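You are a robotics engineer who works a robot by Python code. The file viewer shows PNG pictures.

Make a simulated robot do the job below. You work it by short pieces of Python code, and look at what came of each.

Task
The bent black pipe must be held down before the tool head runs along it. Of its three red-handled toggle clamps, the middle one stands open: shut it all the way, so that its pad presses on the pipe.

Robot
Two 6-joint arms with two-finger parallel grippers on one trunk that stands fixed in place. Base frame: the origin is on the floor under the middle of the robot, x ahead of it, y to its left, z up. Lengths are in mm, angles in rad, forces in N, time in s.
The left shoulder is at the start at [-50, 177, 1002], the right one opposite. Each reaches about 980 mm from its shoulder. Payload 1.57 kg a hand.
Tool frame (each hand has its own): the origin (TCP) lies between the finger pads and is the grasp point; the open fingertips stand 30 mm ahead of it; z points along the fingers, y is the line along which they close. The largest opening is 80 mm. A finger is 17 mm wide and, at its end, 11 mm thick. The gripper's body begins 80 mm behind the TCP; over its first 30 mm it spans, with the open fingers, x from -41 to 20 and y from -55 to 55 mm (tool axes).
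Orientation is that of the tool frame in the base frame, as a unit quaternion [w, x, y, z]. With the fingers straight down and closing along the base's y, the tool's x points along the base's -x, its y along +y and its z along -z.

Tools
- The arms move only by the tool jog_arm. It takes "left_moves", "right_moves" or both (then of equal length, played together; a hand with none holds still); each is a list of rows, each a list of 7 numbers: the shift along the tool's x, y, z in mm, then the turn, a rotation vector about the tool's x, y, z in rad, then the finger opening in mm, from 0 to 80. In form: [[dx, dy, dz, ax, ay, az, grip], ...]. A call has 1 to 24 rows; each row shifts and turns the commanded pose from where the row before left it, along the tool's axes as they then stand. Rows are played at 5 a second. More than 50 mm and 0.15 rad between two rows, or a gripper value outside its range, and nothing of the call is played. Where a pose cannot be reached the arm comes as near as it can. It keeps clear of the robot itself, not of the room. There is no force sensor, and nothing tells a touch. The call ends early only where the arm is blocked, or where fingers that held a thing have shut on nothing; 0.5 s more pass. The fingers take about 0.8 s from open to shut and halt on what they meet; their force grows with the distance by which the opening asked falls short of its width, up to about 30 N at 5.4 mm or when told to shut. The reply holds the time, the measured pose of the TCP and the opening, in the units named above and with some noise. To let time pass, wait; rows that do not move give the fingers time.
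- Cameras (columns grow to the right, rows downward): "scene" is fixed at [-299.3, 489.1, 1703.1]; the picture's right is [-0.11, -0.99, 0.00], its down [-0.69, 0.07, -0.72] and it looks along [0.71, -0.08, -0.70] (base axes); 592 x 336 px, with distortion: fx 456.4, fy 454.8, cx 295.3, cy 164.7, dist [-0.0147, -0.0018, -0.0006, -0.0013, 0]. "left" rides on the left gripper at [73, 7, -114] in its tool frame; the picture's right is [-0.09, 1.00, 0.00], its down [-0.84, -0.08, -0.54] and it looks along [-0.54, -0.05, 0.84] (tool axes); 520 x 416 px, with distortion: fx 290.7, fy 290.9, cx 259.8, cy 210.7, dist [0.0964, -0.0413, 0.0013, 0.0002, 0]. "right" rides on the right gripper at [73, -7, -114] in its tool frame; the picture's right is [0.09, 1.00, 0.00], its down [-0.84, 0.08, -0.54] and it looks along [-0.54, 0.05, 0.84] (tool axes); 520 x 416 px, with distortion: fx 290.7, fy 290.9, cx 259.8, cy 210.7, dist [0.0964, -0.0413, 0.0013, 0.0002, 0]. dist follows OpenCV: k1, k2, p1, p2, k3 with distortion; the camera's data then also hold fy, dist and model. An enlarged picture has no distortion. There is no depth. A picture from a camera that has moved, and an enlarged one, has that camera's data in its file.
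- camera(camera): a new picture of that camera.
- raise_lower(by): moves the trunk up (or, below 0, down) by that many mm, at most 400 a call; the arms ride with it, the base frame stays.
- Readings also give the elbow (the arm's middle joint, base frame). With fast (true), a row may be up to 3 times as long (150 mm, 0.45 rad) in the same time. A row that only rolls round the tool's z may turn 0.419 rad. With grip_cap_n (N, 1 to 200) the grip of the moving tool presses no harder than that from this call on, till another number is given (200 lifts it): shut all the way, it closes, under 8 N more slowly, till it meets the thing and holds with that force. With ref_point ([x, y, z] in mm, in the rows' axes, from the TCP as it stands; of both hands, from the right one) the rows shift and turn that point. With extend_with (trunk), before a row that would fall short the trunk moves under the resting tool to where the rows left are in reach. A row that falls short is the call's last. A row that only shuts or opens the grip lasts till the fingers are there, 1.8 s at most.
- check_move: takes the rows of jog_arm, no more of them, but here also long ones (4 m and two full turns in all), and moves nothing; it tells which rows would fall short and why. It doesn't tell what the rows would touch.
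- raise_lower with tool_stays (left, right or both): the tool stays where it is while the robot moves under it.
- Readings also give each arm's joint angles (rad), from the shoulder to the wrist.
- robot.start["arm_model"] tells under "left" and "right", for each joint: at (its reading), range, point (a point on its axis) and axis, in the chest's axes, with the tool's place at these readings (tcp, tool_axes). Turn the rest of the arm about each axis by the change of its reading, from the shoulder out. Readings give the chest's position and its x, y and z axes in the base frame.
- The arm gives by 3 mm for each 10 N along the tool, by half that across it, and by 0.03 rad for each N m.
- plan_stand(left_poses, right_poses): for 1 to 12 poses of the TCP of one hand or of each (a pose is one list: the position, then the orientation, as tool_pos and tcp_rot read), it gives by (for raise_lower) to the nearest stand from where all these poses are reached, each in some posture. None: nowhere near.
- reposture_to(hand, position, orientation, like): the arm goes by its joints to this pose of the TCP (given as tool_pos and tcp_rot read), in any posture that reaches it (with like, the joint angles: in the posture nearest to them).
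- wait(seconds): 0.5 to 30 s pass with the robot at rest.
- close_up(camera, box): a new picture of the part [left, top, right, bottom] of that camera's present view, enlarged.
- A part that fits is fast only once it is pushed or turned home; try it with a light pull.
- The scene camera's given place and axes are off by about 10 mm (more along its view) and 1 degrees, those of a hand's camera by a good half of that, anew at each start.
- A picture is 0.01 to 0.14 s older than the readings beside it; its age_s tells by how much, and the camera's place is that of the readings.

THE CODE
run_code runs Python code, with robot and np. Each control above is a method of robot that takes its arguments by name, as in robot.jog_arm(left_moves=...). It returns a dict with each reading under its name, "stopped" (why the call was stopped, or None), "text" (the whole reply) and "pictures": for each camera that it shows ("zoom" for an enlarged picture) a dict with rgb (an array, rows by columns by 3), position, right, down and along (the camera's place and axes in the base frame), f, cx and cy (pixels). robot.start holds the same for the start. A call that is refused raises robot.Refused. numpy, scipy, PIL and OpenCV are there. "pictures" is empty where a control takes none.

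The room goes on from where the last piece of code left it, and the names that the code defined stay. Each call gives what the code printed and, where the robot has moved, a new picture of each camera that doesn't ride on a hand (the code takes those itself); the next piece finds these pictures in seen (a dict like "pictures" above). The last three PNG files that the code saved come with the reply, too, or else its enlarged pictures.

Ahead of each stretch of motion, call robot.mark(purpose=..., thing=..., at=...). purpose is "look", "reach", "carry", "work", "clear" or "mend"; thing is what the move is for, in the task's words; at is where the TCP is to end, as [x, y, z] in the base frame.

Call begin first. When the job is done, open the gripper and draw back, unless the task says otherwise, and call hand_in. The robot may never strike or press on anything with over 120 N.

Request:
begin()

```text
The code runs in /workdir/runs/start0.
time_s: 0.0
left_tool_pos: [63.8, 516.0, 1206.2]
left_tcp_rot: [0.0, 0.0, 1.0, 0.001]
left_gripper_width: 79.9
left_joint angles: [1.408, -0.168, 0.0, 1.262, 0.133, 1.55, -1.41]
left_elbow: [-12.3, 119.5, 1335.7]
right_tool_pos: [410.7, 42.4, 1210.2]
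right_tcp_rot: [0.0, 0.001, 1.0, 0.0]
right_gripper_width: 80.1
right_joint angles: [-0.501, 0.23, 0.0, 1.073, -0.065, 1.454, 0.504]
right_elbow: [59.4, -139.5, 1323.7]
trunk travel left (down, up): [-284.0, 44.0]
chest position: [-78.6, -0.0, 1007.4]
chest axes: [[0.9911, -0.0002, -0.1331], [0.0002, 1.0, 0.0], [0.1331, 0.0, 0.9911]]
at 0 s; pictures: scene
```

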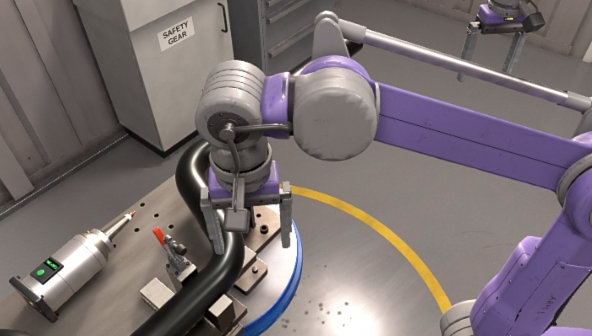

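```python
from PIL import Image
import json
def save(p,name,s=2):
    im=Image.fromarray(p['rgb']); im=im.resize((int(im.width*s),int(im.height*s)),Image.LANCZOS); im.save(name)
P={}
for c in ['scene','left','right']:
    r=robot.camera(camera=c); p=r['pictures'][c]; P[c]=p
    save(p,c+'.png',2)
    print(c,{k:v for k,v in p.items() if k!='rgb'})
print(robot.start['arm_model'])
print(r['text'])
```

```text
scene {'position': array([-299.3,  489.1, 1703.1]), 'right': array([-0.1062, -0.9943,  0.    ]), 'down': array([-0.6938,  0.0741, -0.7164]), 'along': array([ 0.7123, -0.0761, -0.6977]), 'f': 456.4, 'cx': 295.3, 'cy': 164.7, 'fy': 454.8, 'dist': array([-0.0147, -0.0018, -0.0006, -0.0013,  0.    ]), 'model': 'radial', 'age_s': 0.06}
left {'position': array([  -9.9,  523.1, 1319.6]), 'right': array([0.0924, 0.9957, 0.0021]), 'down': array([ 0.8379, -0.0789,  0.5402]), 'along': array([ 0.538 , -0.0482, -0.8416]), 'f': 290.7, 'cx': 259.8, 'cy': 210.7, 'fy': 290.9, 'dist': array([ 0.0964, -0.0413,  0.0013,  0.0002,  0.    ]), 'model': 'radial', 'age_s': 0.048}
right {'position': array([ 337.5,   36.2, 1324.2]), 'right': array([-0.0917,  0.9958,  0.0017]), 'down': array([0.8375, 0.0761, 0.5412]), 'along': array([ 0.5388,  0.051 , -0.8409]), 'f': 290.7, 'cx': 259.8, 'cy': 210.7, 'fy': 290.9, 'dist': array([ 0.0964, -0.0413,  0.0013,  0.0002,  0.    ]), 'model': 'radial', 'age_s': 0.031}
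{'left': {'at': [1.40866, -0.16825, 0.0, 1.2624, 0.13177, 1.54915, -1.41005], 'range': [[-2.25147, 2.25147], [-0.90757, 1.46608], [0.0, 0.0], [0.48869, 2.9147], [-2.86234, 2.86234], [-2.00713, 2.00713], [-3.00197, 3.00197]], 'point': [[30.0, 176.6, -161.9], [30.0, 176.6, 0.0], [27.2, 159.6, 101.5], [20.7, 119.9, 338.4], [69.5, 417.8, 434.5], [85.6, 516.5, 434.5], [94.3, 516.5, 370.1]], 'axis': [[0.0, 0.0, 1.0], [0.0, 0.0, 0.0], [0.0, 0.0, 0.0], [0.0, 0.0, 0.0], [-0.1614, -0.9869, 0.0], [-0.9783, 0.16, -0.1315], [-0.1332, -0.0001, 0.9911]], 'slides': [False, False, False, False, False, False, False], 'tcp': [114.9, 516.5, 216.5], 'tool_axes': [[-0.9911, 0.0, -0.1332], [0.0, 1.0, 0.0001], [0.1332, 0.0001, -0.9911]]}, 'right': {'at': [-0.50091, 0.22969, 0.0, 1.0732, -0.0644, 1.45351, 0.50492], 'range': [[-2.25147, 2.25147], [-0.90757, 1.46608], [0.0, 0.0], [0.48869, 2.9147], [-2.86234, 2.86234], [-2.00713, 2.00713], [-3.00197, 3.00197]], 'point': [[30.0, -176.6, -161.9], [30.0, -176.6, 0.0], [50.6, -165.3, 100.3], [98.5, -139.0, 334.2], [342.7, -5.4, 485.4], [430.4, 42.6, 485.4], [439.1, 42.7, 421.0]], 'axis': [[0.0, 0.0, -1.0], [0.0, 0.0, 0.0], [0.0, 0.0, 0.0], [0.0, 0.0, 0.0], [0.8772, 0.4802, 0.0], [-0.4792, 0.8753, -0.0644], [0.1333, 0.0, -0.9911]], 'slides': [False, False, False, False, False, False, False], 'tcp': [459.8, 42.7, 267.4], 'tool_axes': [[-0.9911, 0.0002, -0.1333], [0.0002, 1.0, 0.0001], [0.1333, 0.0, -0.9911]]}}
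taken
at 0 s; pictures: scene.png, left.png, right.png
```

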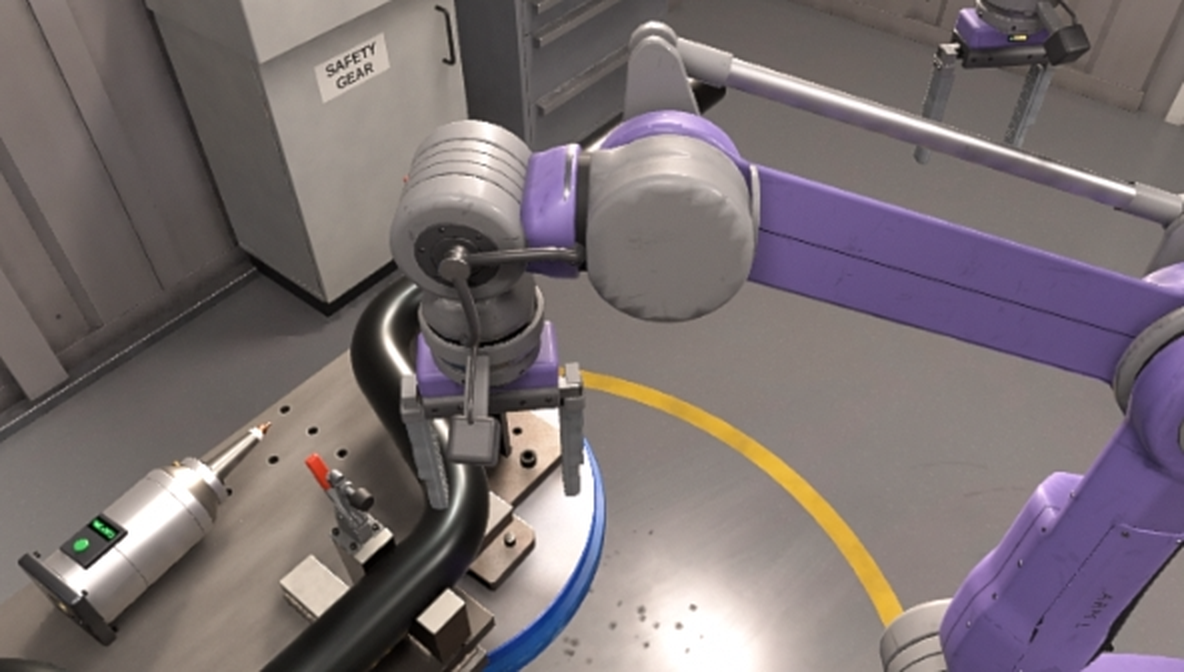

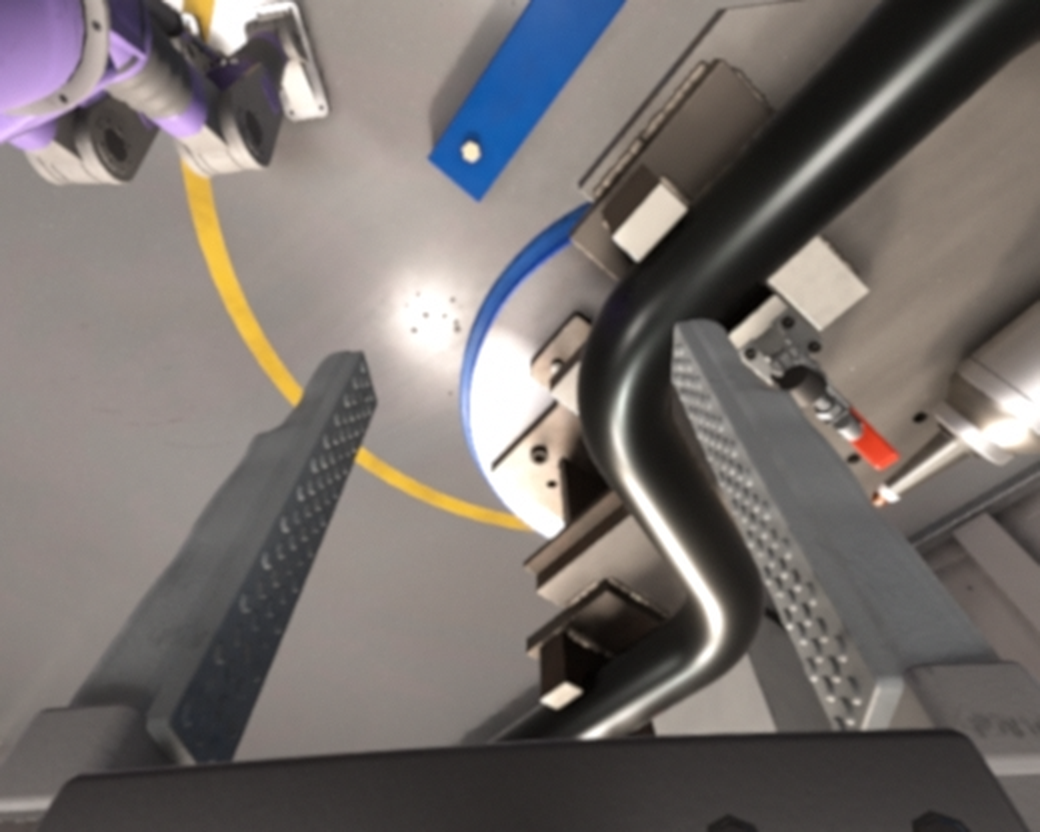

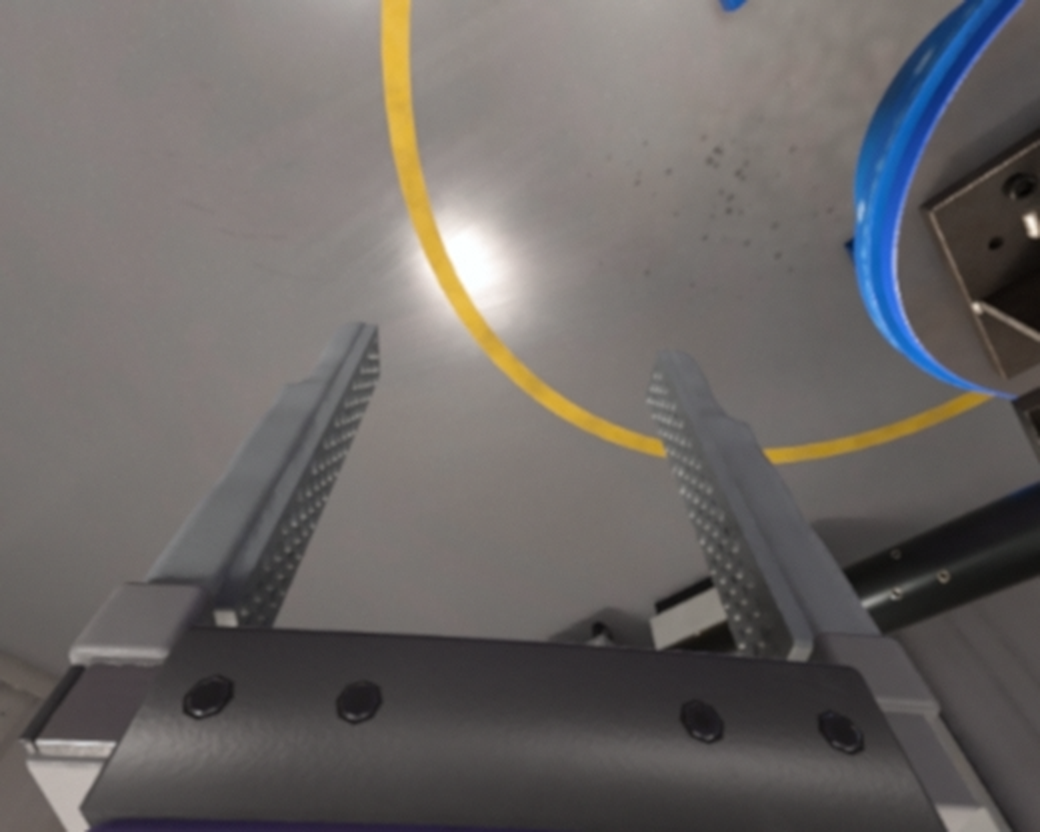

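```python
Z={}
r=robot.close_up(camera='scene',box=[130,210,230,310]); Z['s']=r['pictures']['zoom']; save(Z['s'],'zs.png',1.5)
r=robot.close_up(camera='left',box=[350,130,470,250]); Z['l']=r['pictures']['zoom']; save(Z['l'],'zl.png',1.5)
for p in Z.values(): print(p['rgb'].shape,{k:v for k,v in p.items() if k!='rgb'})
```

```text
(335, 592, 3) {'position': array([-299.3,  489.1, 1703.1]), 'right': array([-0.1062, -0.9943,  0.    ]), 'down': array([-0.6938,  0.0741, -0.7164]), 'along': array([ 0.7123, -0.0761, -0.6977]), 'f': 1514.7, 'cx': 679.1, 'cy': -151.0, 'age_s': 0.06}
(417, 520, 3) {'position': array([  -9.9,  523.1, 1319.6]), 'right': array([0.0924, 0.9957, 0.0021]), 'down': array([ 0.8379, -0.0789,  0.5402]), 'along': array([ 0.538 , -0.0482, -0.8416]), 'f': 1024.5, 'cx': -253.8, 'cy': 280.3, 'age_s': 0.048}
at 0 s; pictures: zs.png, zl.png
```

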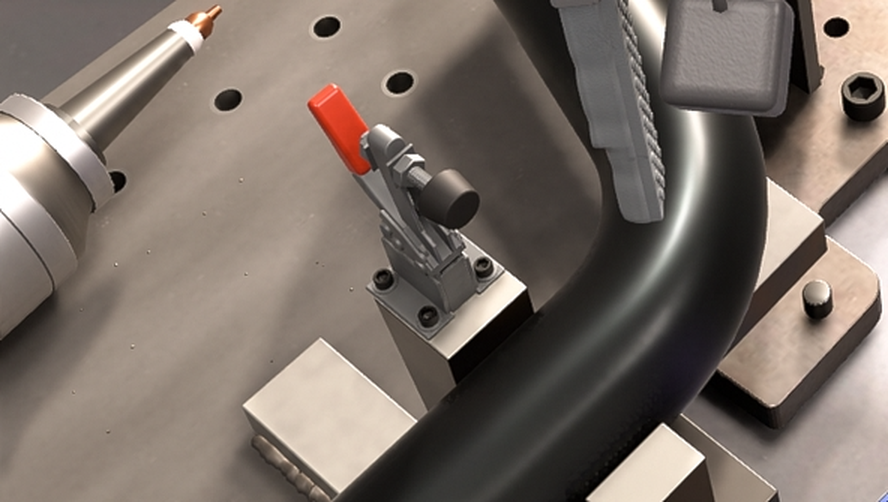

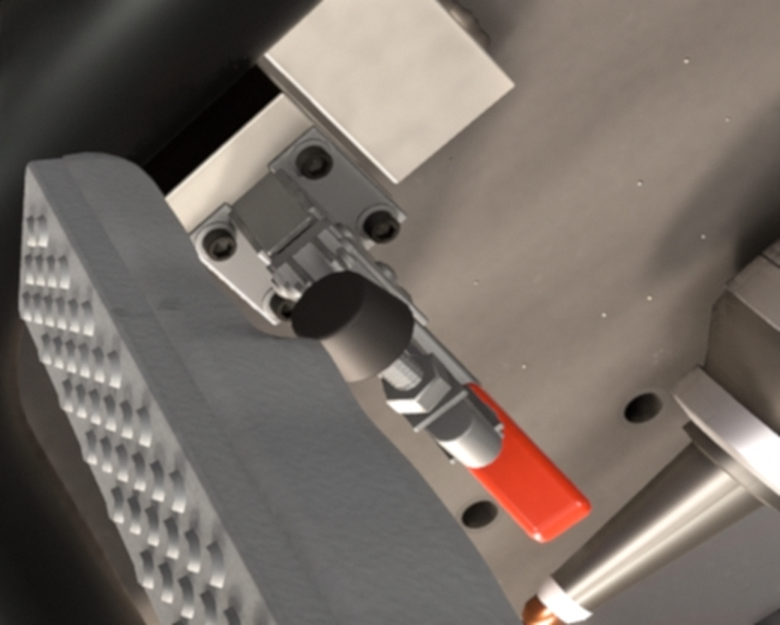

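```python
r=robot.close_up(camera='scene',box=[135,222,215,288]); Z['s']=r['pictures']['zoom']; save(Z['s'],'zs.png',2)
r=robot.close_up(camera='left',box=[365,145,460,240]); Z['l']=r['pictures']['zoom']; save(Z['l'],'zl.png',2)
for p in Z.values(): print(p['rgb'].shape,{k:v for k,v in p.items() if k!='rgb'})
```

```text
(335, 592, 3) {'position': array([-299.3,  489.1, 1703.1]), 'right': array([-0.1062, -0.9943,  0.    ]), 'down': array([-0.6938,  0.0741, -0.7164]), 'along': array([ 0.7123, -0.0761, -0.6977]), 'f': 2295.1, 'cx': 901.7, 'cy': -289.6, 'age_s': 0.06}
(417, 520, 3) {'position': array([  -9.9,  523.1, 1319.6]), 'right': array([0.0924, 0.9957, 0.0021]), 'down': array([ 0.8379, -0.0789,  0.5402]), 'along': array([ 0.538 , -0.0482, -0.8416]), 'f': 1296.2, 'cx': -402.2, 'cy': 288.6, 'age_s': 0.048}
at 0 s; pictures: zs.png, zl.png
```

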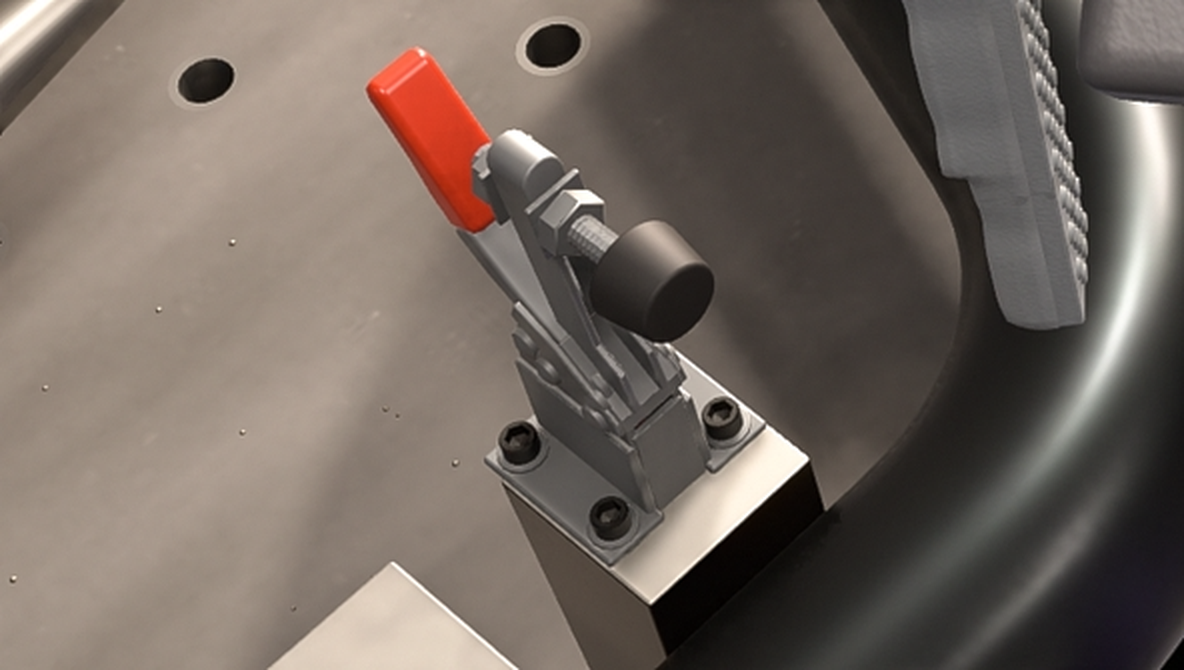

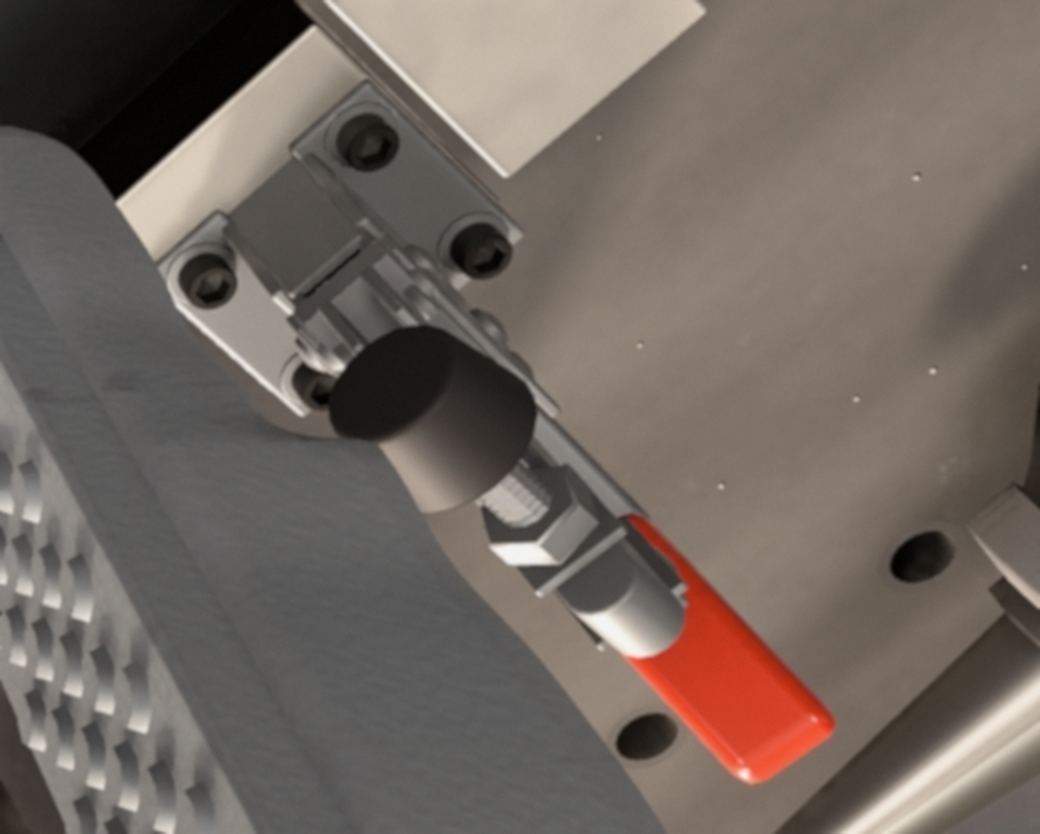

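```python
import cv2
def ray(p,uv,s=1):
    u=(uv[0]+0.5)/s-0.5; v=(uv[1]+0.5)/s-0.5
    if 'dist' in p:
        K=np.array([[p['f'],0,p['cx']],[0,p.get('fy',p['f']),p['cy']],[0,0,1]])
        x,y=cv2.undistortPoints(np.array([[[u,v]]],float),K,np.array(p['dist']))[0,0]
    else:
        x=(u-p['cx'])/p['f']; y=(v-p['cy'])/p['f']
    d=p['along']+x*p['right']+y*p['down']
    return np.array(p['position'],float), d/np.linalg.norm(d)
def tri(*rays):
    A=np.zeros((3,3));b=np.zeros(3)
    for o,d in rays:
        M=np.eye(3)-np.outer(d,d);A+=M;b+=M@o
    X=np.linalg.solve(A,b)
    return X,[np.linalg.norm(np.cross(X-o,d)) for o,d in rays]
def proj(p,X,s=1):
    d=np.array(X,float)-p['position']; c=np.array([d@p['right'],d@p['down'],d@p['along']])
    if 'dist' in p:
        K=np.array([[p['f'],0,p['cx']],[0,p.get('fy',p['f']),p['cy']],[0,0,1]])
        uv=cv2.projectPoints(c[None],np.zeros(3),np.zeros(3),K,np.array(p['dist']))[0][0,0]
    else: uv=np.array([p['cx']+p['f']*c[0]/c[2],p['cy']+p['f']*c[1]/c[2]])
    return (uv+0.5)*s-0.5
np.set_printoptions(precision=2,suppress=True)
Z0=dict(Z)
pts0={'A':((518,438),(482,253)),'B':((609,514),(368,145)),'C':((722,414),(209,283)),
'h1':((205,80),(921,556)),'h2':((553,45),(646,736)),'blk':((393,563),(507,177)),
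'tip1':((370,88),(833,722)),'tip2':((420,48),(752,781)),'pad':((683,303),(388,385)),'ped':((651,603),(316,27)),'bp':((485,460),(522,236)),'armtip':((522,152),(640,620)),'sp':((232,242),(721,486))}
for k,(a,b) in pts0.items():
    print(k,*tri(ray(Z['s'],a,2),ray(Z['l'],b,2)))
```

```text
A [ 117.37  643.08 1088.24] [np.float64(5.337021032447451), np.float64(5.337021032447243)]
B [ 100.58  627.19 1093.2 ] [np.float64(3.922685866599746), np.float64(3.9226858665996085)]
C [ 105.51  607.75 1109.34] [np.float64(4.122329580720797), np.float64(4.122329580720704)]
h1 [ 160.03  689.53 1108.55] [np.float64(18.495415809640065), np.float64(18.49541580963998)]
h2 [ 129.37  626.92 1160.35] [np.float64(10.093682212941673), np.float64(10.09368221294165)]
blk [ 144.07  680.2  1016.68] [np.float64(5.002865288101423), np.float64(5.002865288101307)]
tip1 [ 152.82  663.36 1127.76] [np.float64(8.204212885046699), np.float64(8.204212885046799)]
tip2 [ 158.75  656.48 1128.76] [np.float64(8.482502808783204), np.float64(8.482502808783453)]
pad [  94.91  606.15 1150.7 ] [np.float64(5.138012182483077), np.float64(5.138012182483016)]
ped [  88.6   621.43 1088.95] [np.float64(2.4625250181126437), np.float64(2.4625250181124274)]
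bp [ 119.05  649.92 1081.31] [np.float64(4.892362882168482), np.float64(4.892362882168422)]
armtip [ 127.63  634.4  1142.42] [np.float64(7.369177472183688), np.float64(7.3691774721837255)]
sp [ 185.94  705.65 1041.95] [np.float64(12.273617653856729), np.float64(12.273617653856565)]
at 0 s; pictures: none, as the robot has not moved
```

```python
r=robot.close_up(camera='scene',box=[100,185,320,336]); Z['s2']=r['pictures']['zoom']; save(Z['s2'],'zs2.png',2.5)
r=robot.close_up(camera='left',box=[230,60,480,280]); Z['l2']=r['pictures']['zoom']; save(Z['l2'],'zl2.png',2.5)
r=robot.close_up(camera='right',box=[400,50,520,220]); Z['r2']=r['pictures']['zoom']; save(Z['r2'],'zr2.png',2)
```

```text
at 0 s; pictures: zs2.png, zl2.png, zr2.png
```

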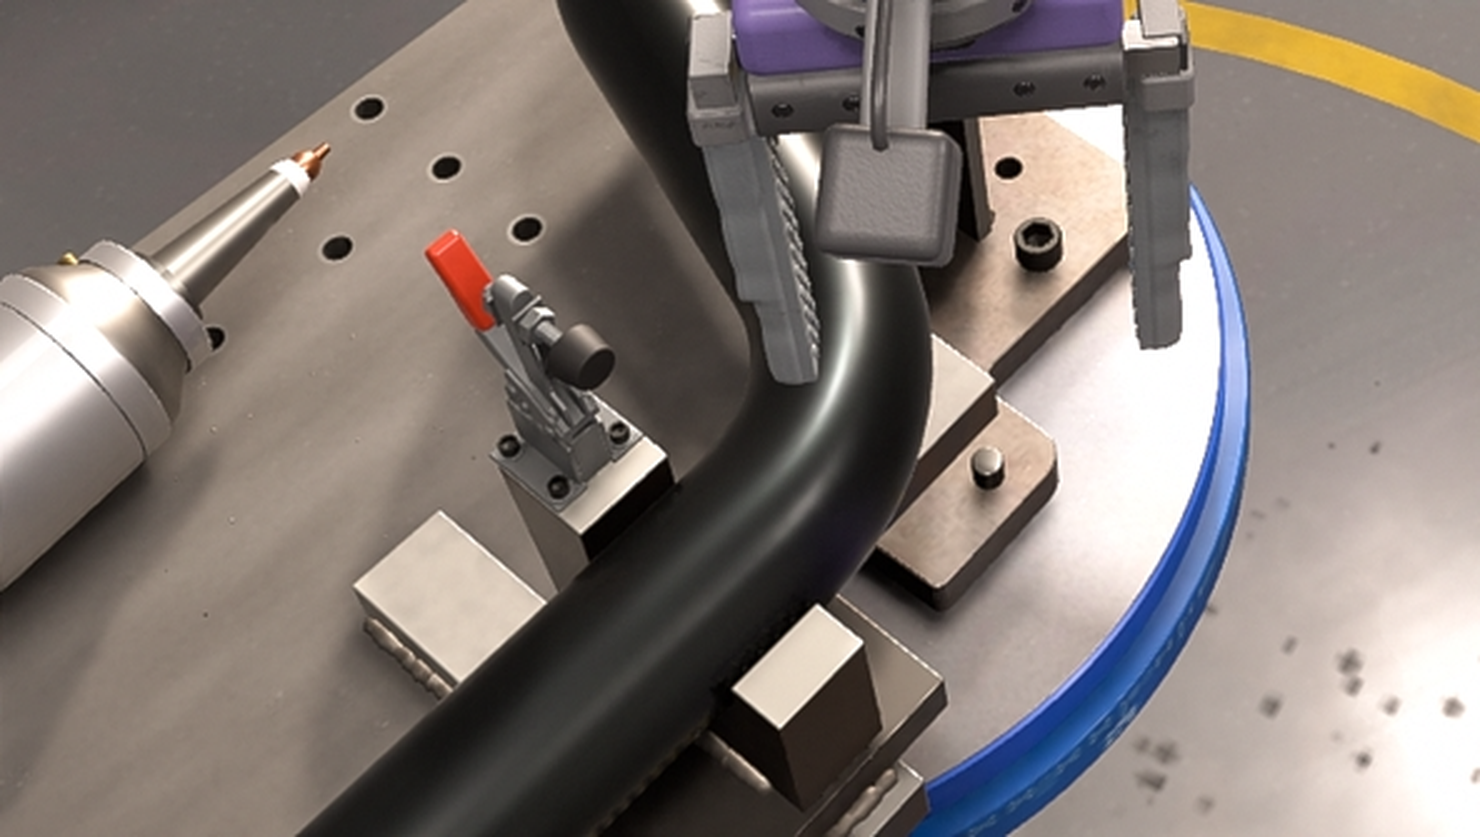

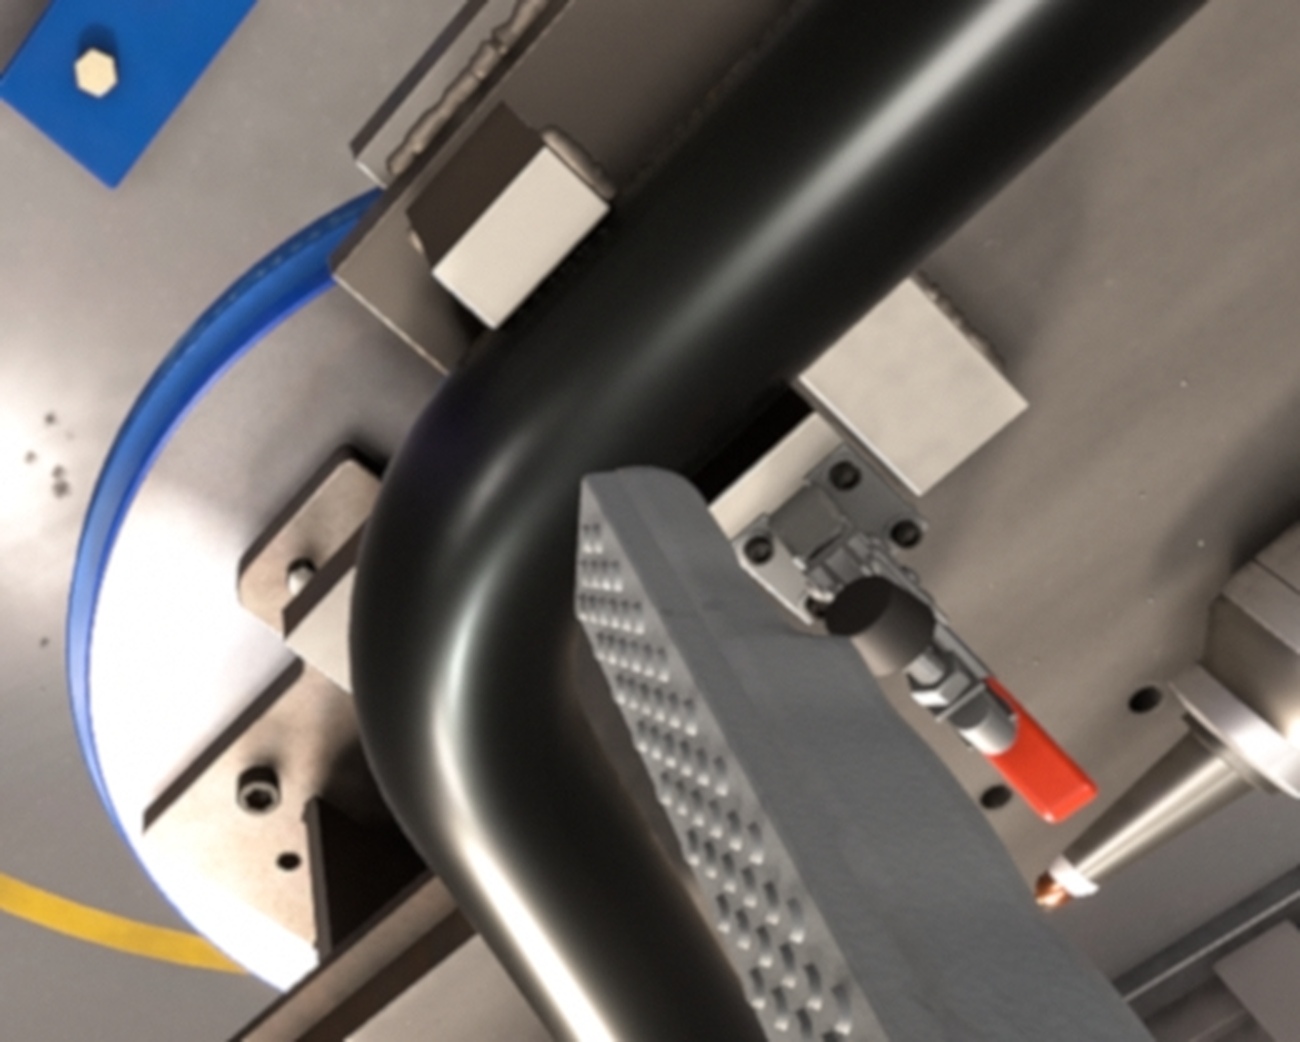

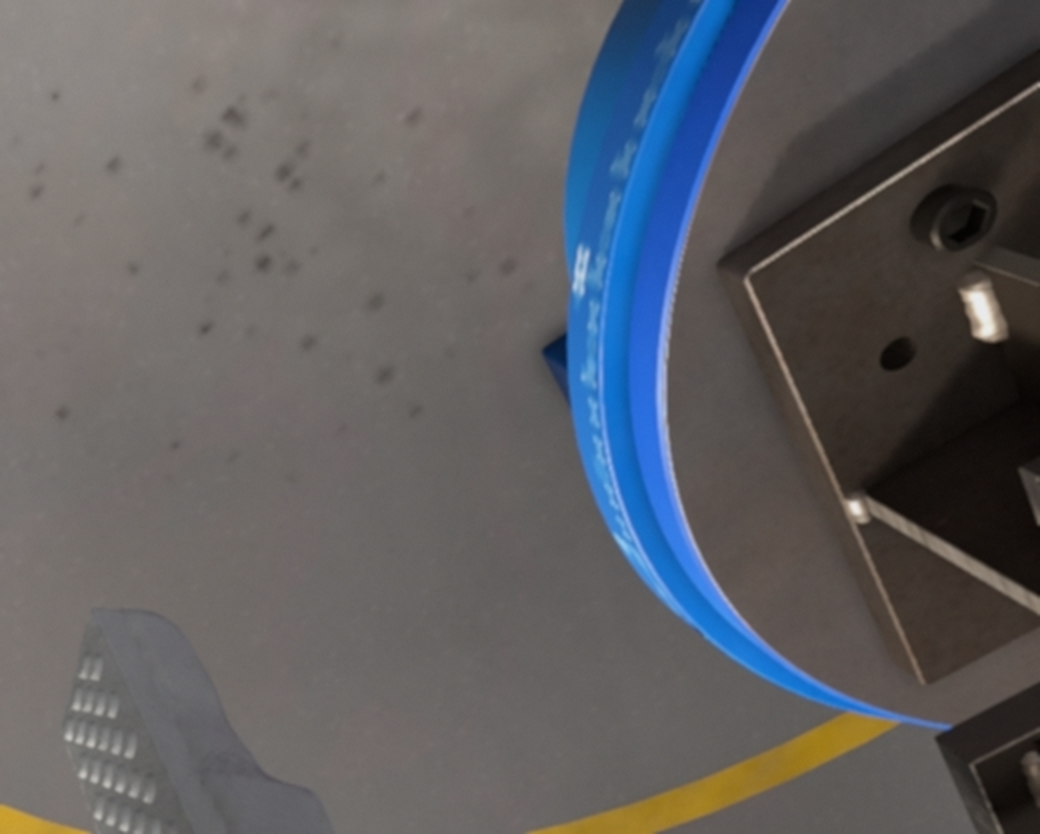

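```python
def onz(r,z):
    o,d=r; return o+d*(z-o[2])/d[2]
for uv in [(1350,660),(1352,685),(1390,705),(1453,707),(1271,706),(1362,760),(1375,447),(1290,645),(1332,445),(1165,748),(1153,781),(1143,741)]: print('s',uv,onz(ray(Z['s2'],uv,2.5),0))
for uv in [(50,418),(30,457),(58,472),(61,489),(44,641)]: print('l',uv,onz(ray(Z['l2'],uv,2.5),0))
for uv in [(233,117),(213,140),(285,172),(263,263),(265,231),(243,217),(292,267),(205,328),(308,342),(375,301),(385,374),(415,410),(62,413),(175,445),(113,164),(55,95),(133,268)]: print('r',uv,onz(ray(Z['r2'],uv,2),0))
```

```text
s (1350, 660) [614.95 287.61   0.  ]
s (1352, 685) [595.   289.07  -0.  ]
s (1390, 705) [576.44 263.81   0.  ]
s (1453, 707) [570.01 218.38   0.  ]
s (1271, 706) [584.88 350.24   0.  ]
s (1362, 760) [536.65 290.45   0.  ]
s (1375, 447) [794.85 241.1    0.  ]
s (1290, 645) [631.71 330.19   0.  ]
s (1332, 445) [800.31 274.72   0.  ]
s (1165, 748) [560.75 430.15   0.  ]
s (1153, 781) [536.82 440.99   0.  ]
s (1143, 741) [567.77 445.44   0.  ]
l (50, 418) [475.89 320.41  -0.  ]
l (30, 457) [514.51 294.16   0.  ]
l (58, 472) [533.04 319.63   0.  ]
l (61, 489) [551.61 319.86   0.  ]
l (44, 641) [725.64 274.85   0.  ]
r (233, 117) [493.04 458.73   0.  ]
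r (213, 140) [511.79 446.92   0.  ]
r (285, 172) [530.69 513.77   0.  ]
r (263, 263) [604.79 516.17   0.  ]
r (265, 231) [578.64 510.4    0.  ]
r (243, 217) [569.17 488.47   0.  ]
r (292, 267) [605.78 542.22   0.  ]
r (205, 328) [664.13 480.57   0.  ]
r (308, 342) [667.88 575.39   0.  ]
r (375, 301) [627.43 623.42   0.  ]
r (385, 374) [689.64 653.26   0.  ]
r (415, 410) [719.47 691.44   0.  ]
r (62, 413) [751.7  370.11   0.  ]
r (175, 445) [772.02 480.81   0.  ]
r (113, 164) [537.73 368.34   0.  ]
r (55, 95) [490.15 309.07   0.  ]
r (133, 268) [619.22 404.79   0.  ]
at 0 s; pictures: none, as the robot has not moved
```

```python
from scipy.optimize import least_squares
from scipy.spatial.transform import Rotation as Rot
def q2R(q): return Rot.from_quat([q[1],q[2],q[3],q[0]]).as_matrix()
def R2q(R):
    q=Rot.from_matrix(R).as_quat(); return [q[3],q[0],q[1],q[2]]
def corr(p,c):
    # c: rotvec(3), shift(3) in camera axes
    R=np.stack([p['right'],p['down'],p['along']],1); q=dict(p)
    q['position']=p['position']+R@c[3:]; R2=R@Rot.from_rotvec(c[:3]).as_matrix()
    q['right'],q['down'],q['along']=R2.T; return q
obs=[] # (name, cam, pic, uv, scale)
for k,(a,b) in pts0.items():
    if k in('h1','h2','sp','armtip'): continue
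    obs+= [(k,'s',Z0['s'],a,2),(k,'l',Z0['l'],b,2)]
d2={'bb':((1038,236),(259,794),(966,217)),'sh':((1008,167),(288,861),(898,354)),'pin':((988,460),(299,579),None),
'b1':((818,604),(495,329),None),'b2':((863,643),(433,271),None),'b3':((778,728),(547,147),None),'b4':((732,687),(609,207),None),
'blk2':((354,587),(1027,405),None),'pc':((943,679),(335,274),None),'pc2':((996,381),(286,642),None),'ha':((337,247),(995,797),None),'hb':((210,339),(1145,699),None),
'pc3':(None,(143,833),(748,277)),
'f1':((1362,760),(50,418),(55,95)),'f2':((1390,705),(30,457),None),'f3':((1352,685),(58,472),None),'f4':((1350,660),(61,489),None),'f5':((1375,447),(44,641),None),
'f6':((1271,706),None,(113,164)),'f7':((1153,781),None,(233,117)),'f8':((1165,748),None,(213,140))}
for k,v in d2.items():
    for uv,c,s in zip(v,'slr',(2.5,2.5,2)):
        if uv: obs.append((k,c,Z[c+'2'],uv,s))
obs=[o for o in obs if not(o[0]=='f1' and o[1]=='r')]
def BA(obs,extra=None,verbose=True):
    names=sorted({o[0] for o in obs}); idx={n:i for i,n in enumerate(names)}
    X0=np.array([tri(*[ray(o[2],o[3],o[4]) for o in obs if o[0]==n])[0] for n in names])
    for n in names:
        if n[0]=='f' and n[1].isdigit(): X0[idx[n]]=onz([ray(o[2],o[3],o[4]) for o in obs if o[0]==n][0],0)
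    pre=[]
    for n,c,p,uv,s in obs:
        R=np.stack([p['right'],p['down'],p['along']],1); d=R.T@ray(p,uv,s)[1]; pre.append((idx[n],'slr'.index(c),R,np.array(p['position']),d/np.linalg.norm(d)))
    def f(x):
        C=x[:18].reshape(3,6); X=x[18:].reshape(-1,3); r=[]
        Rc=[Rot.from_rotvec(c[:3]).as_matrix() for c in C]
        for i,ci,R,o,d in pre:
            v=Rc[ci].T@(R.T@(X[i]-o)-C[ci,3:]); v/=np.linalg.norm(v)
            r+=list((v-d)/(0.0008 if ci==0 else 0.0018))
        r+=list(C[0,:3]/0.012)+list(C[0,3:]/[7,7,12])
        for c in C[1:]: r+=list(c[:3]/0.007)+list(c[3:]/4)
        G={n:X[i] for n,i in idx.items()}
        for n in names:
            if n[0]=='f' and n[1].isdigit(): r.append(G[n][2]/1)
        for grp in [('A','B','C'),('b1','b2','b3','b4'),('blk','blk2'),('ha','hb'),('sh','pc3')]:
            for a in grp[1:]: r.append((G[a][2]-G[grp[0]][2])/0.3)
        if extra: r+=list(extra(C,G))
        return np.array(r)
    s=least_squares(f,np.r_[np.zeros(18),X0.ravel()],loss='soft_l1',x_scale='jac')
    C=s.x[:18].reshape(3,6); X=s.x[18:].reshape(-1,3)
    sd=np.sqrt(np.diag(np.linalg.inv(s.jac.T@s.jac)))[18:].reshape(-1,3)
    res=f(s.x)
    if verbose:
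        print(np.c_[np.degrees(C[:,:3]),C[:,3:]])
        for n in names: print(n,X[idx[n]],sd[idx[n]],[round(float(np.linalg.norm(res[3*j:3*j+3])),1) for j,o in enumerate(obs) if o[0]==n])
    return C,{n:X[i] for n,i in idx.items()}
C,G=BA(obs)
ps=corr(Z['s2'],C[0])
for y in(-45,45): print(proj(ps,[63.8,516+y,1176.2],2.5),proj(Z['s2'],[63.8,516+y,1176.2],2.5))
ps=corr(P['scene'],C[0])
for y in(-45,45): print(proj(ps,[410.7,42.4+y,1180.2],2),proj(P['scene'],[410.7,42.4+y,1180.2],2))
```

```text
[[-1.4  -0.38  0.28 -2.22 -1.57 -1.56]
 [-0.5  -0.14 -0.11 -1.45 -0.91  1.08]
 [ 0.09  0.12  0.13  0.68  0.65 -0.88]]
A [ 153.41  673.72 1013.74] [5.67 5.12 8.02] [0.2, 0.2]
B [ 136.59  656.75 1013.73] [5.39 4.89 8.02] [0.2, 0.2]
C [ 154.46  638.85 1013.74] [5.64 4.7  8.02] [0.2, 0.1]
b1 [103.16 579.19 984.72] [4.86 4.15 8.09] [0.4, 0.3]
b2 [ 88.05 564.78 984.72] [4.66 4.06 8.1 ] [0.4, 0.4]
b3 [ 62.76 590.58 984.72] [4.41 4.21 8.1 ] [0.6, 0.6]
b4 [ 77.41 605.06 984.73] [4.59 4.32 8.1 ] [0.5, 0.5]
bb [413.74 505.56 747.69] [6.01 5.06 4.11] [0.6, 0.6, 0.3]
blk [186.41 718.79 925.48] [6.58 5.95 9.95] [0.6, 0.7]
blk2 [160.12 744.78 925.48] [6.18 6.3  9.95] [0.4, 0.4]
bp [ 153.44  680.63 1008.77] [5.96 5.34 8.69] [0.6, 0.6]
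f1 [488.09 313.98   0.01] [9.3 7.8 1. ] [0.1, 0.2]
f2 [526.9  287.78   0.01] [9.49 7.91 1.  ] [0.2, 0.3]
f3 [545.24 312.91   0.  ] [9.56 7.91 1.  ] [0.1, 0.2]
f4 [564.5  311.95  -0.  ] [9.65 7.95 1.  ] [0.2, 0.3]
f5 [739.57 266.79  -0.01] [10.69  8.45  1.  ] [0.1, 0.2]
f6 [535.64 373.34  -0.02] [9.39 7.75 0.99] [0.1, 0.1]
f7 [489.54 463.19  -0.05] [9.31 7.72 0.99] [0.4, 0.7]
f8 [511.58 452.28   0.06] [9.38 7.74 1.  ] [0.4, 0.6]
ha [318.07 775.45 910.54] [ 9.5   7.37 11.21] [0.2, 0.3]
hb [279.72 817.68 910.55] [ 8.76  8.05 11.21] [0.2, 0.3]
pad [ 129.1   630.97 1085.28] [5.32 4.58 7.13] [0.2, 0.1]
pc [103.77 544.85 925.78] [5.21 4.12 9.77] [0.2, 0.2]
pc2 [242.72 523.69 888.63] [13.17  4.37 20.06] [0.5, 0.6]
pc3 [443.73 442.8  733.87] [6.01 5.13 4.03] [0.5, 0.5]
ped [ 122.26  650.   1008.01] [5.39 4.88 8.54] [0.3, 0.3]
pin [270.48 532.28 789.23] [11.71  4.66 18.68] [0.1, 0.1]
sh [468.11 517.74 733.87] [6.23 5.29 4.03] [0.3, 0.5, 0.4]
tip1 [ 173.91  684.06 1089.57] [5.92 5.24 6.9 ] [0.1, 0.1]
tip2 [ 180.43  676.36 1090.72] [6.06 5.17 6.94] [0.1, 0.1]
[1156.79  326.36] [1128.36  384.65]
[797.92 359.73] [766.06 417.05]
[1014.39  152.15] [1004.62  175.77]
[927.21 158.07] [918.11 181.13]
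at 0 s; pictures: none, as the robot has not moved
```

```python
r=robot.close_up(camera='scene',box=[160,243,200,278]); Z['s3']=r['pictures']['zoom']; save(Z['s3'],'zs3.png',2.5)
r=robot.close_up(camera='scene',box=[180,20,380,130]); Z['s4']=r['pictures']['zoom']; save(Z['s4'],'zs4.png',2)
r=robot.close_up(camera='right',box=[260,230,520,350]); Z['r3']=r['pictures']['zoom']; save(Z['r3'],'zr3.png',2)
```

```text
at 0 s; pictures: zs3.png, zs4.png, zr3.png
```

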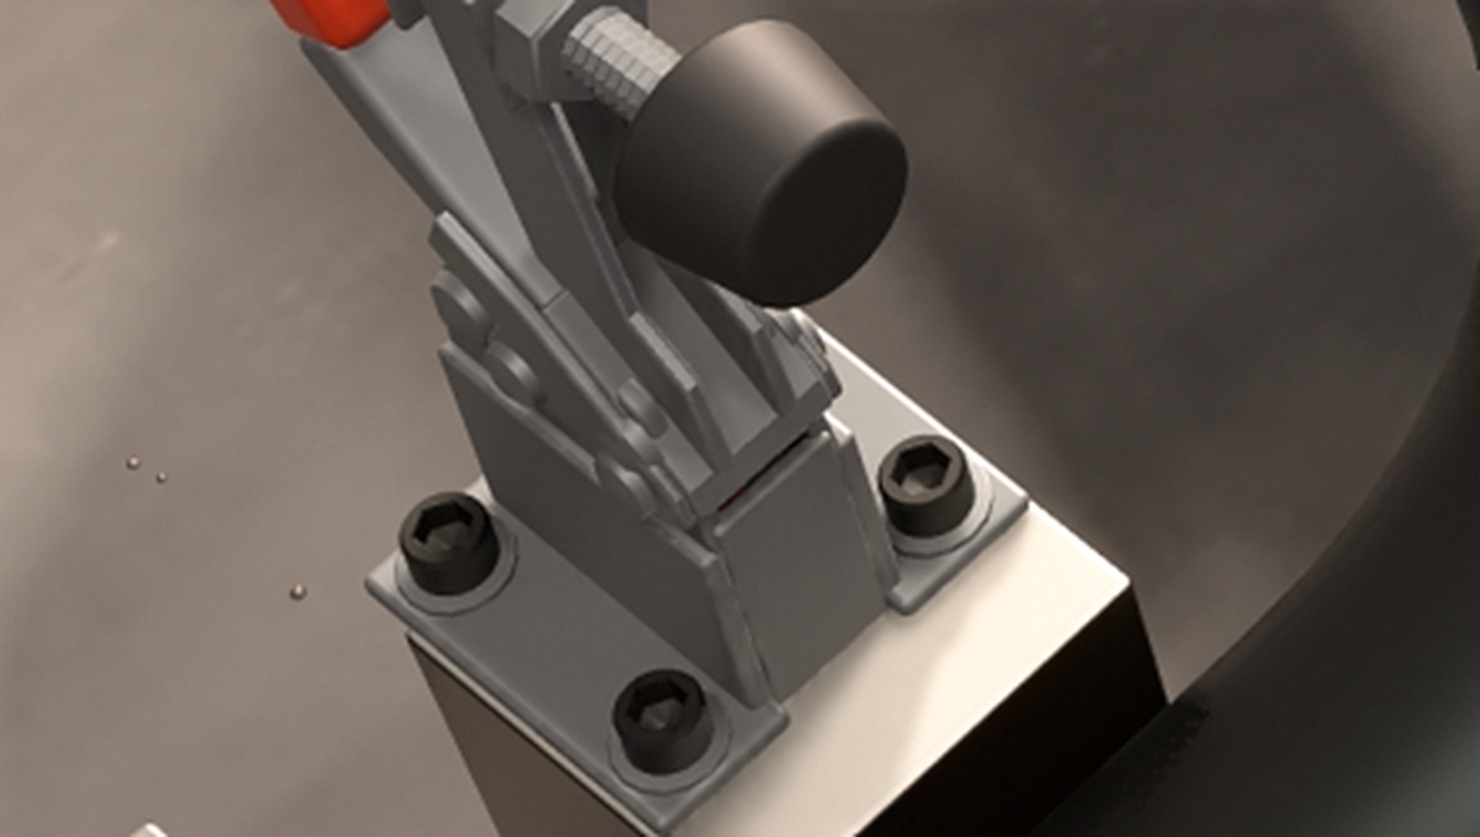

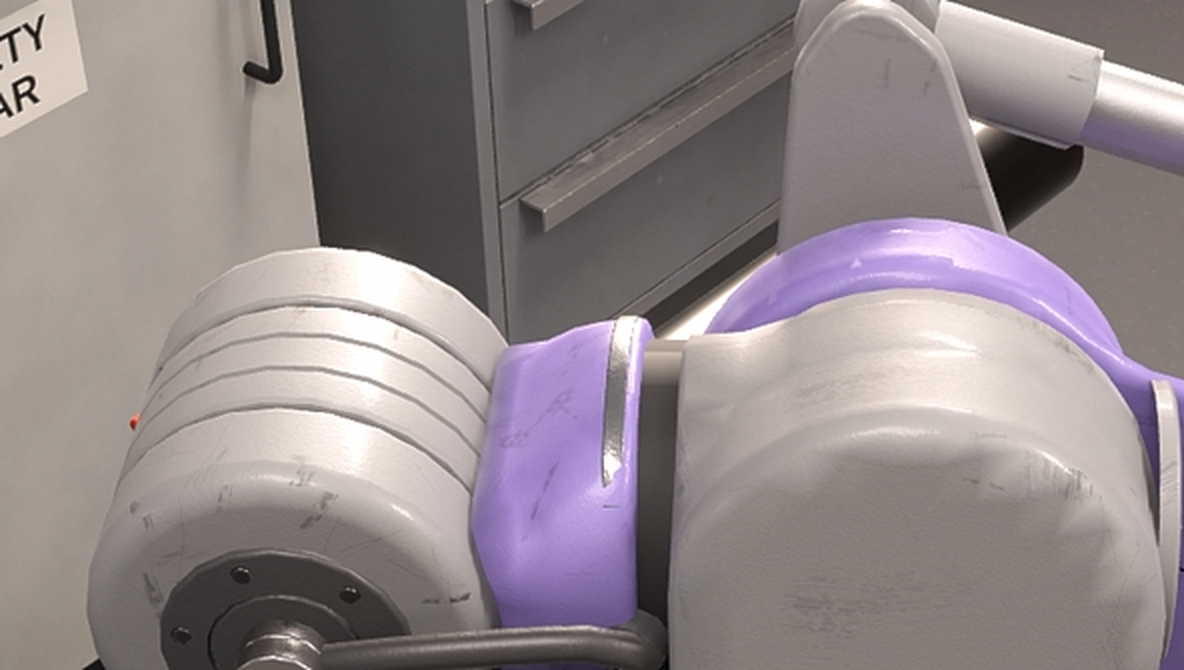

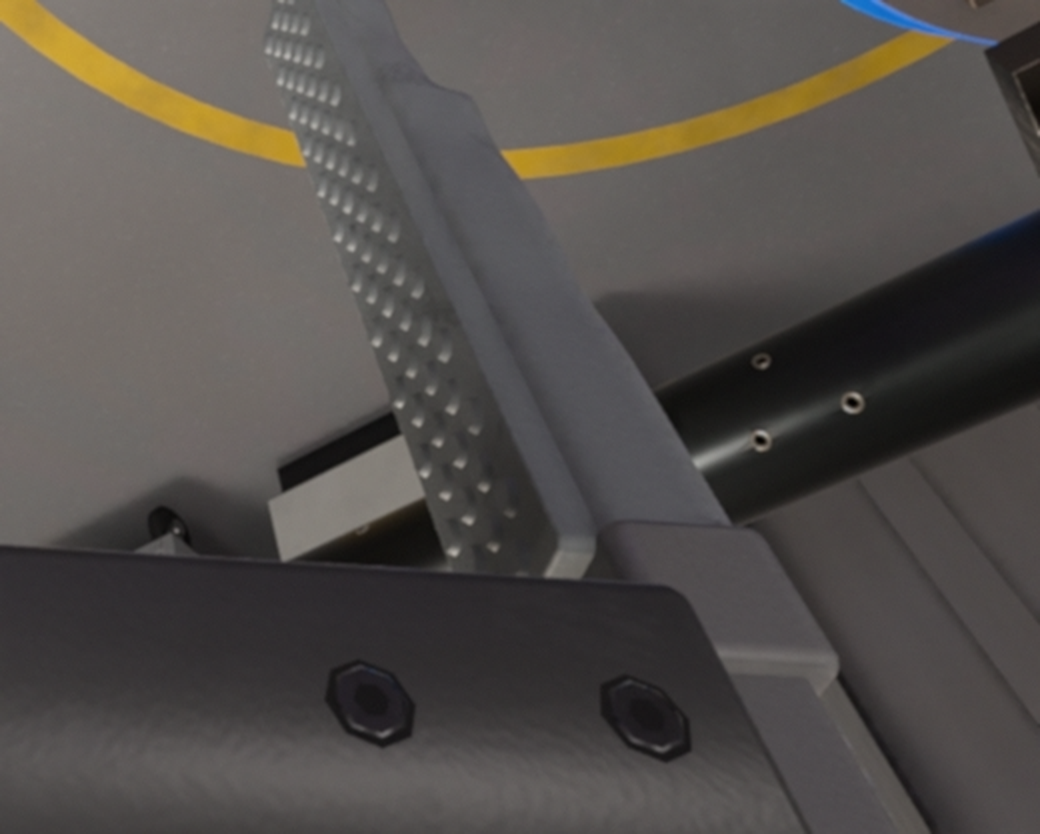

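```python
O=(G['A']+G['C'])/2; O[2]=1008.0
u=(G['A']-G['B']); u[2]=0; u/=np.linalg.norm(u); w=(G['B']-G['C']); w[2]=0; w/=np.linalg.norm(w)
print(u,w,np.degrees(np.arctan2(u[1],u[0])),np.degrees(np.arctan2(w[1],w[0])))
u=np.array([1,1,0])/2**.5; w=np.array([-1,1,0])/2**.5; ez=np.array([0,0,1.])
def loc(X): d=np.array(X)-O; return np.array([d@u,d@w,d[2]])
def glob(a,b,c): return O+a*u+b*w+c*ez
def onw(r,ww):
    o,d=r; t=(ww-(o-O)@w)/(d@w); return o+t*d
for k in ['tip1','tip2','pad','ped','bp','A','B','C','blk','ha','hb','b1']: print(k,loc(G[k]))
def rect(p,ww,ur=(-60,80),zr=(-10,110),sc=8,name='rect.png'):
    U,Zz=np.meshgrid(np.arange(ur[0],ur[1],1/sc),np.arange(zr[1],zr[0],-1/sc))
    X=O+U[...,None]*u+ww*w+Zz[...,None]*ez-p['position']
    z=X@p['along']; mx=p['cx']+p['f']*(X@p['right'])/z; my=p['cy']+p['f']*(X@p['down'])/z
    im=cv2.remap(p['rgb'],mx.astype('f4'),my.astype('f4'),cv2.INTER_CUBIC)
    ov=im.copy()
    for a in range(ur[0],ur[1],10):
        cv2.line(ov,((a-ur[0])*sc,0),((a-ur[0])*sc,im.shape[0]),(0,255,255),1); cv2.putText(im,str(a),((a-ur[0])*sc+2,14),0,0.5,(0,255,0))
    for a in range(zr[0],zr[1],10):
        cv2.line(ov,(0,(zr[1]-a)*sc),(im.shape[1],(zr[1]-a)*sc),(0,255,255),1); cv2.putText(im,str(a),(2,(zr[1]-a)*sc-2),0,0.5,(0,255,0))
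    Image.fromarray(cv2.addWeighted(im,.8,ov,.2,0)).save(name)
rect(corr(Z0['s'],C[0]),6)
p=corr(Z['s3'],C[0])
for n,uv,ww in [('r1',(455,310),9),('r2',(510,378),9),('r3',(620,486),9),('r4',(638,408),5),('sidefoot',(755,705),7)]:
    print(n,loc(onw(ray(p,uv,2.5),ww)))
print(loc(onz(ray(p,(752,706),2.5),1010)),loc(onz(ray(p,(895,590),2.5),1010)))
```

```text
[0.7  0.71 0.  ] [-0.71  0.71  0.  ] 45.247883726886826 134.94032563350328
tip1 [33.77  5.51 81.57]
tip2 [32.93 -4.54 82.72]
pad [-35.46  -0.34  77.28]
ped [-26.84  17.96   0.01]
bp [16.86 17.56  0.77]
A [11.96 12.7   5.74]
B [-11.93  12.59   5.73]
C [-11.96 -12.7    5.74]
blk [ 67.16  21.24 -82.52]
ha [200.32 -31.8  -97.46]
hb [203.07  25.18 -97.45]
b1 [-90.42 -18.61 -23.28]
r1 [ 5.22  9.   37.52]
r2 [ 0.55  9.   33.24]
r3 [-10.38   9.    29.92]
r4 [-8.74  5.   33.54]
sidefoot [-14.77   7.     2.36]
[-14.45   7.09   2.  ] [-15.26  -6.     2.  ]
at 0 s; pictures: rect.png
```

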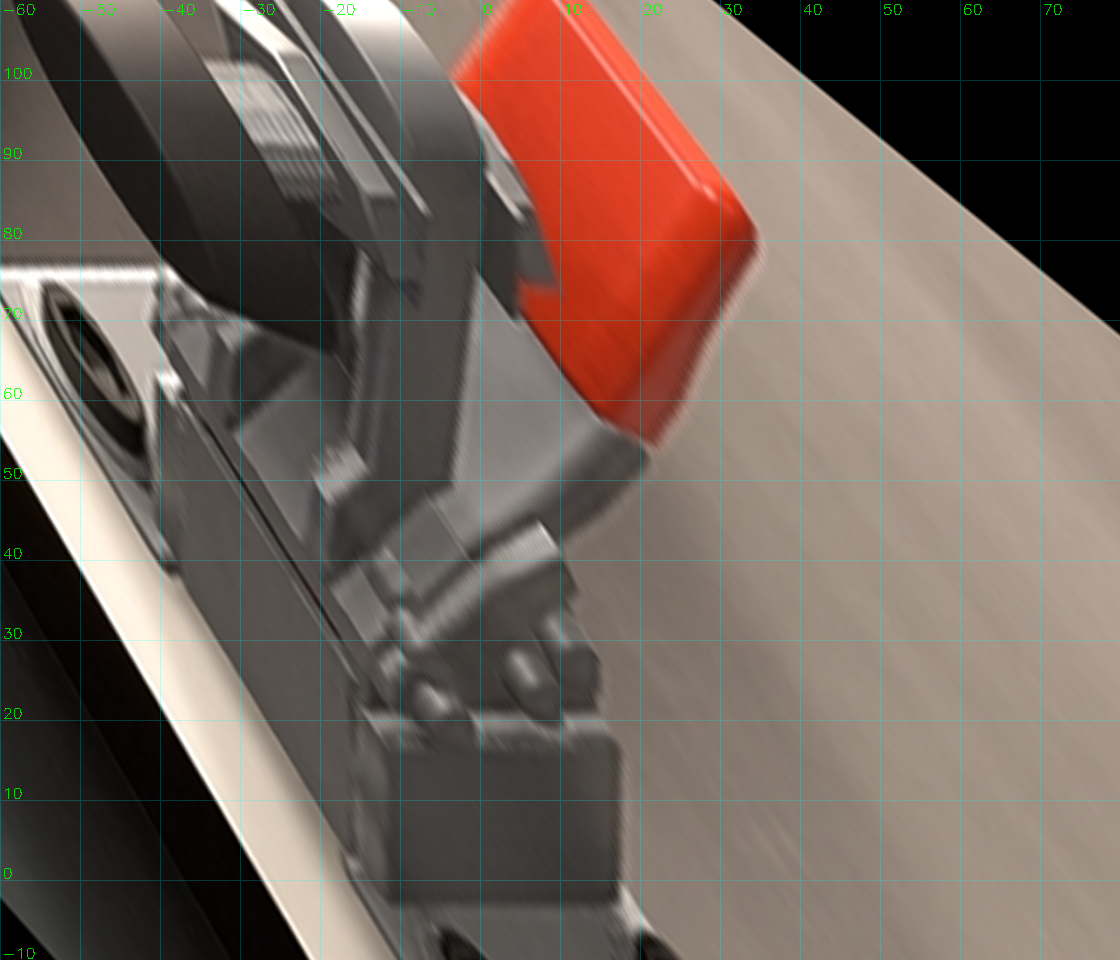

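```python
r=robot.close_up(camera='left',box=[230,280,400,380]); Z['l3']=r['pictures']['zoom']; save(Z['l3'],'zl3.png',2)
r=robot.close_up(camera='left',box=[385,160,430,200]); Z['l4']=r['pictures']['zoom']; save(Z['l4'],'zl4.png',2)
r=robot.close_up(camera='scene',box=[160,70,260,190]); Z['s5']=r['pictures']['zoom']; save(Z['s5'],'zs5.png',2)
```

```text
at 0 s; pictures: zl3.png, zl4.png, zs5.png
```

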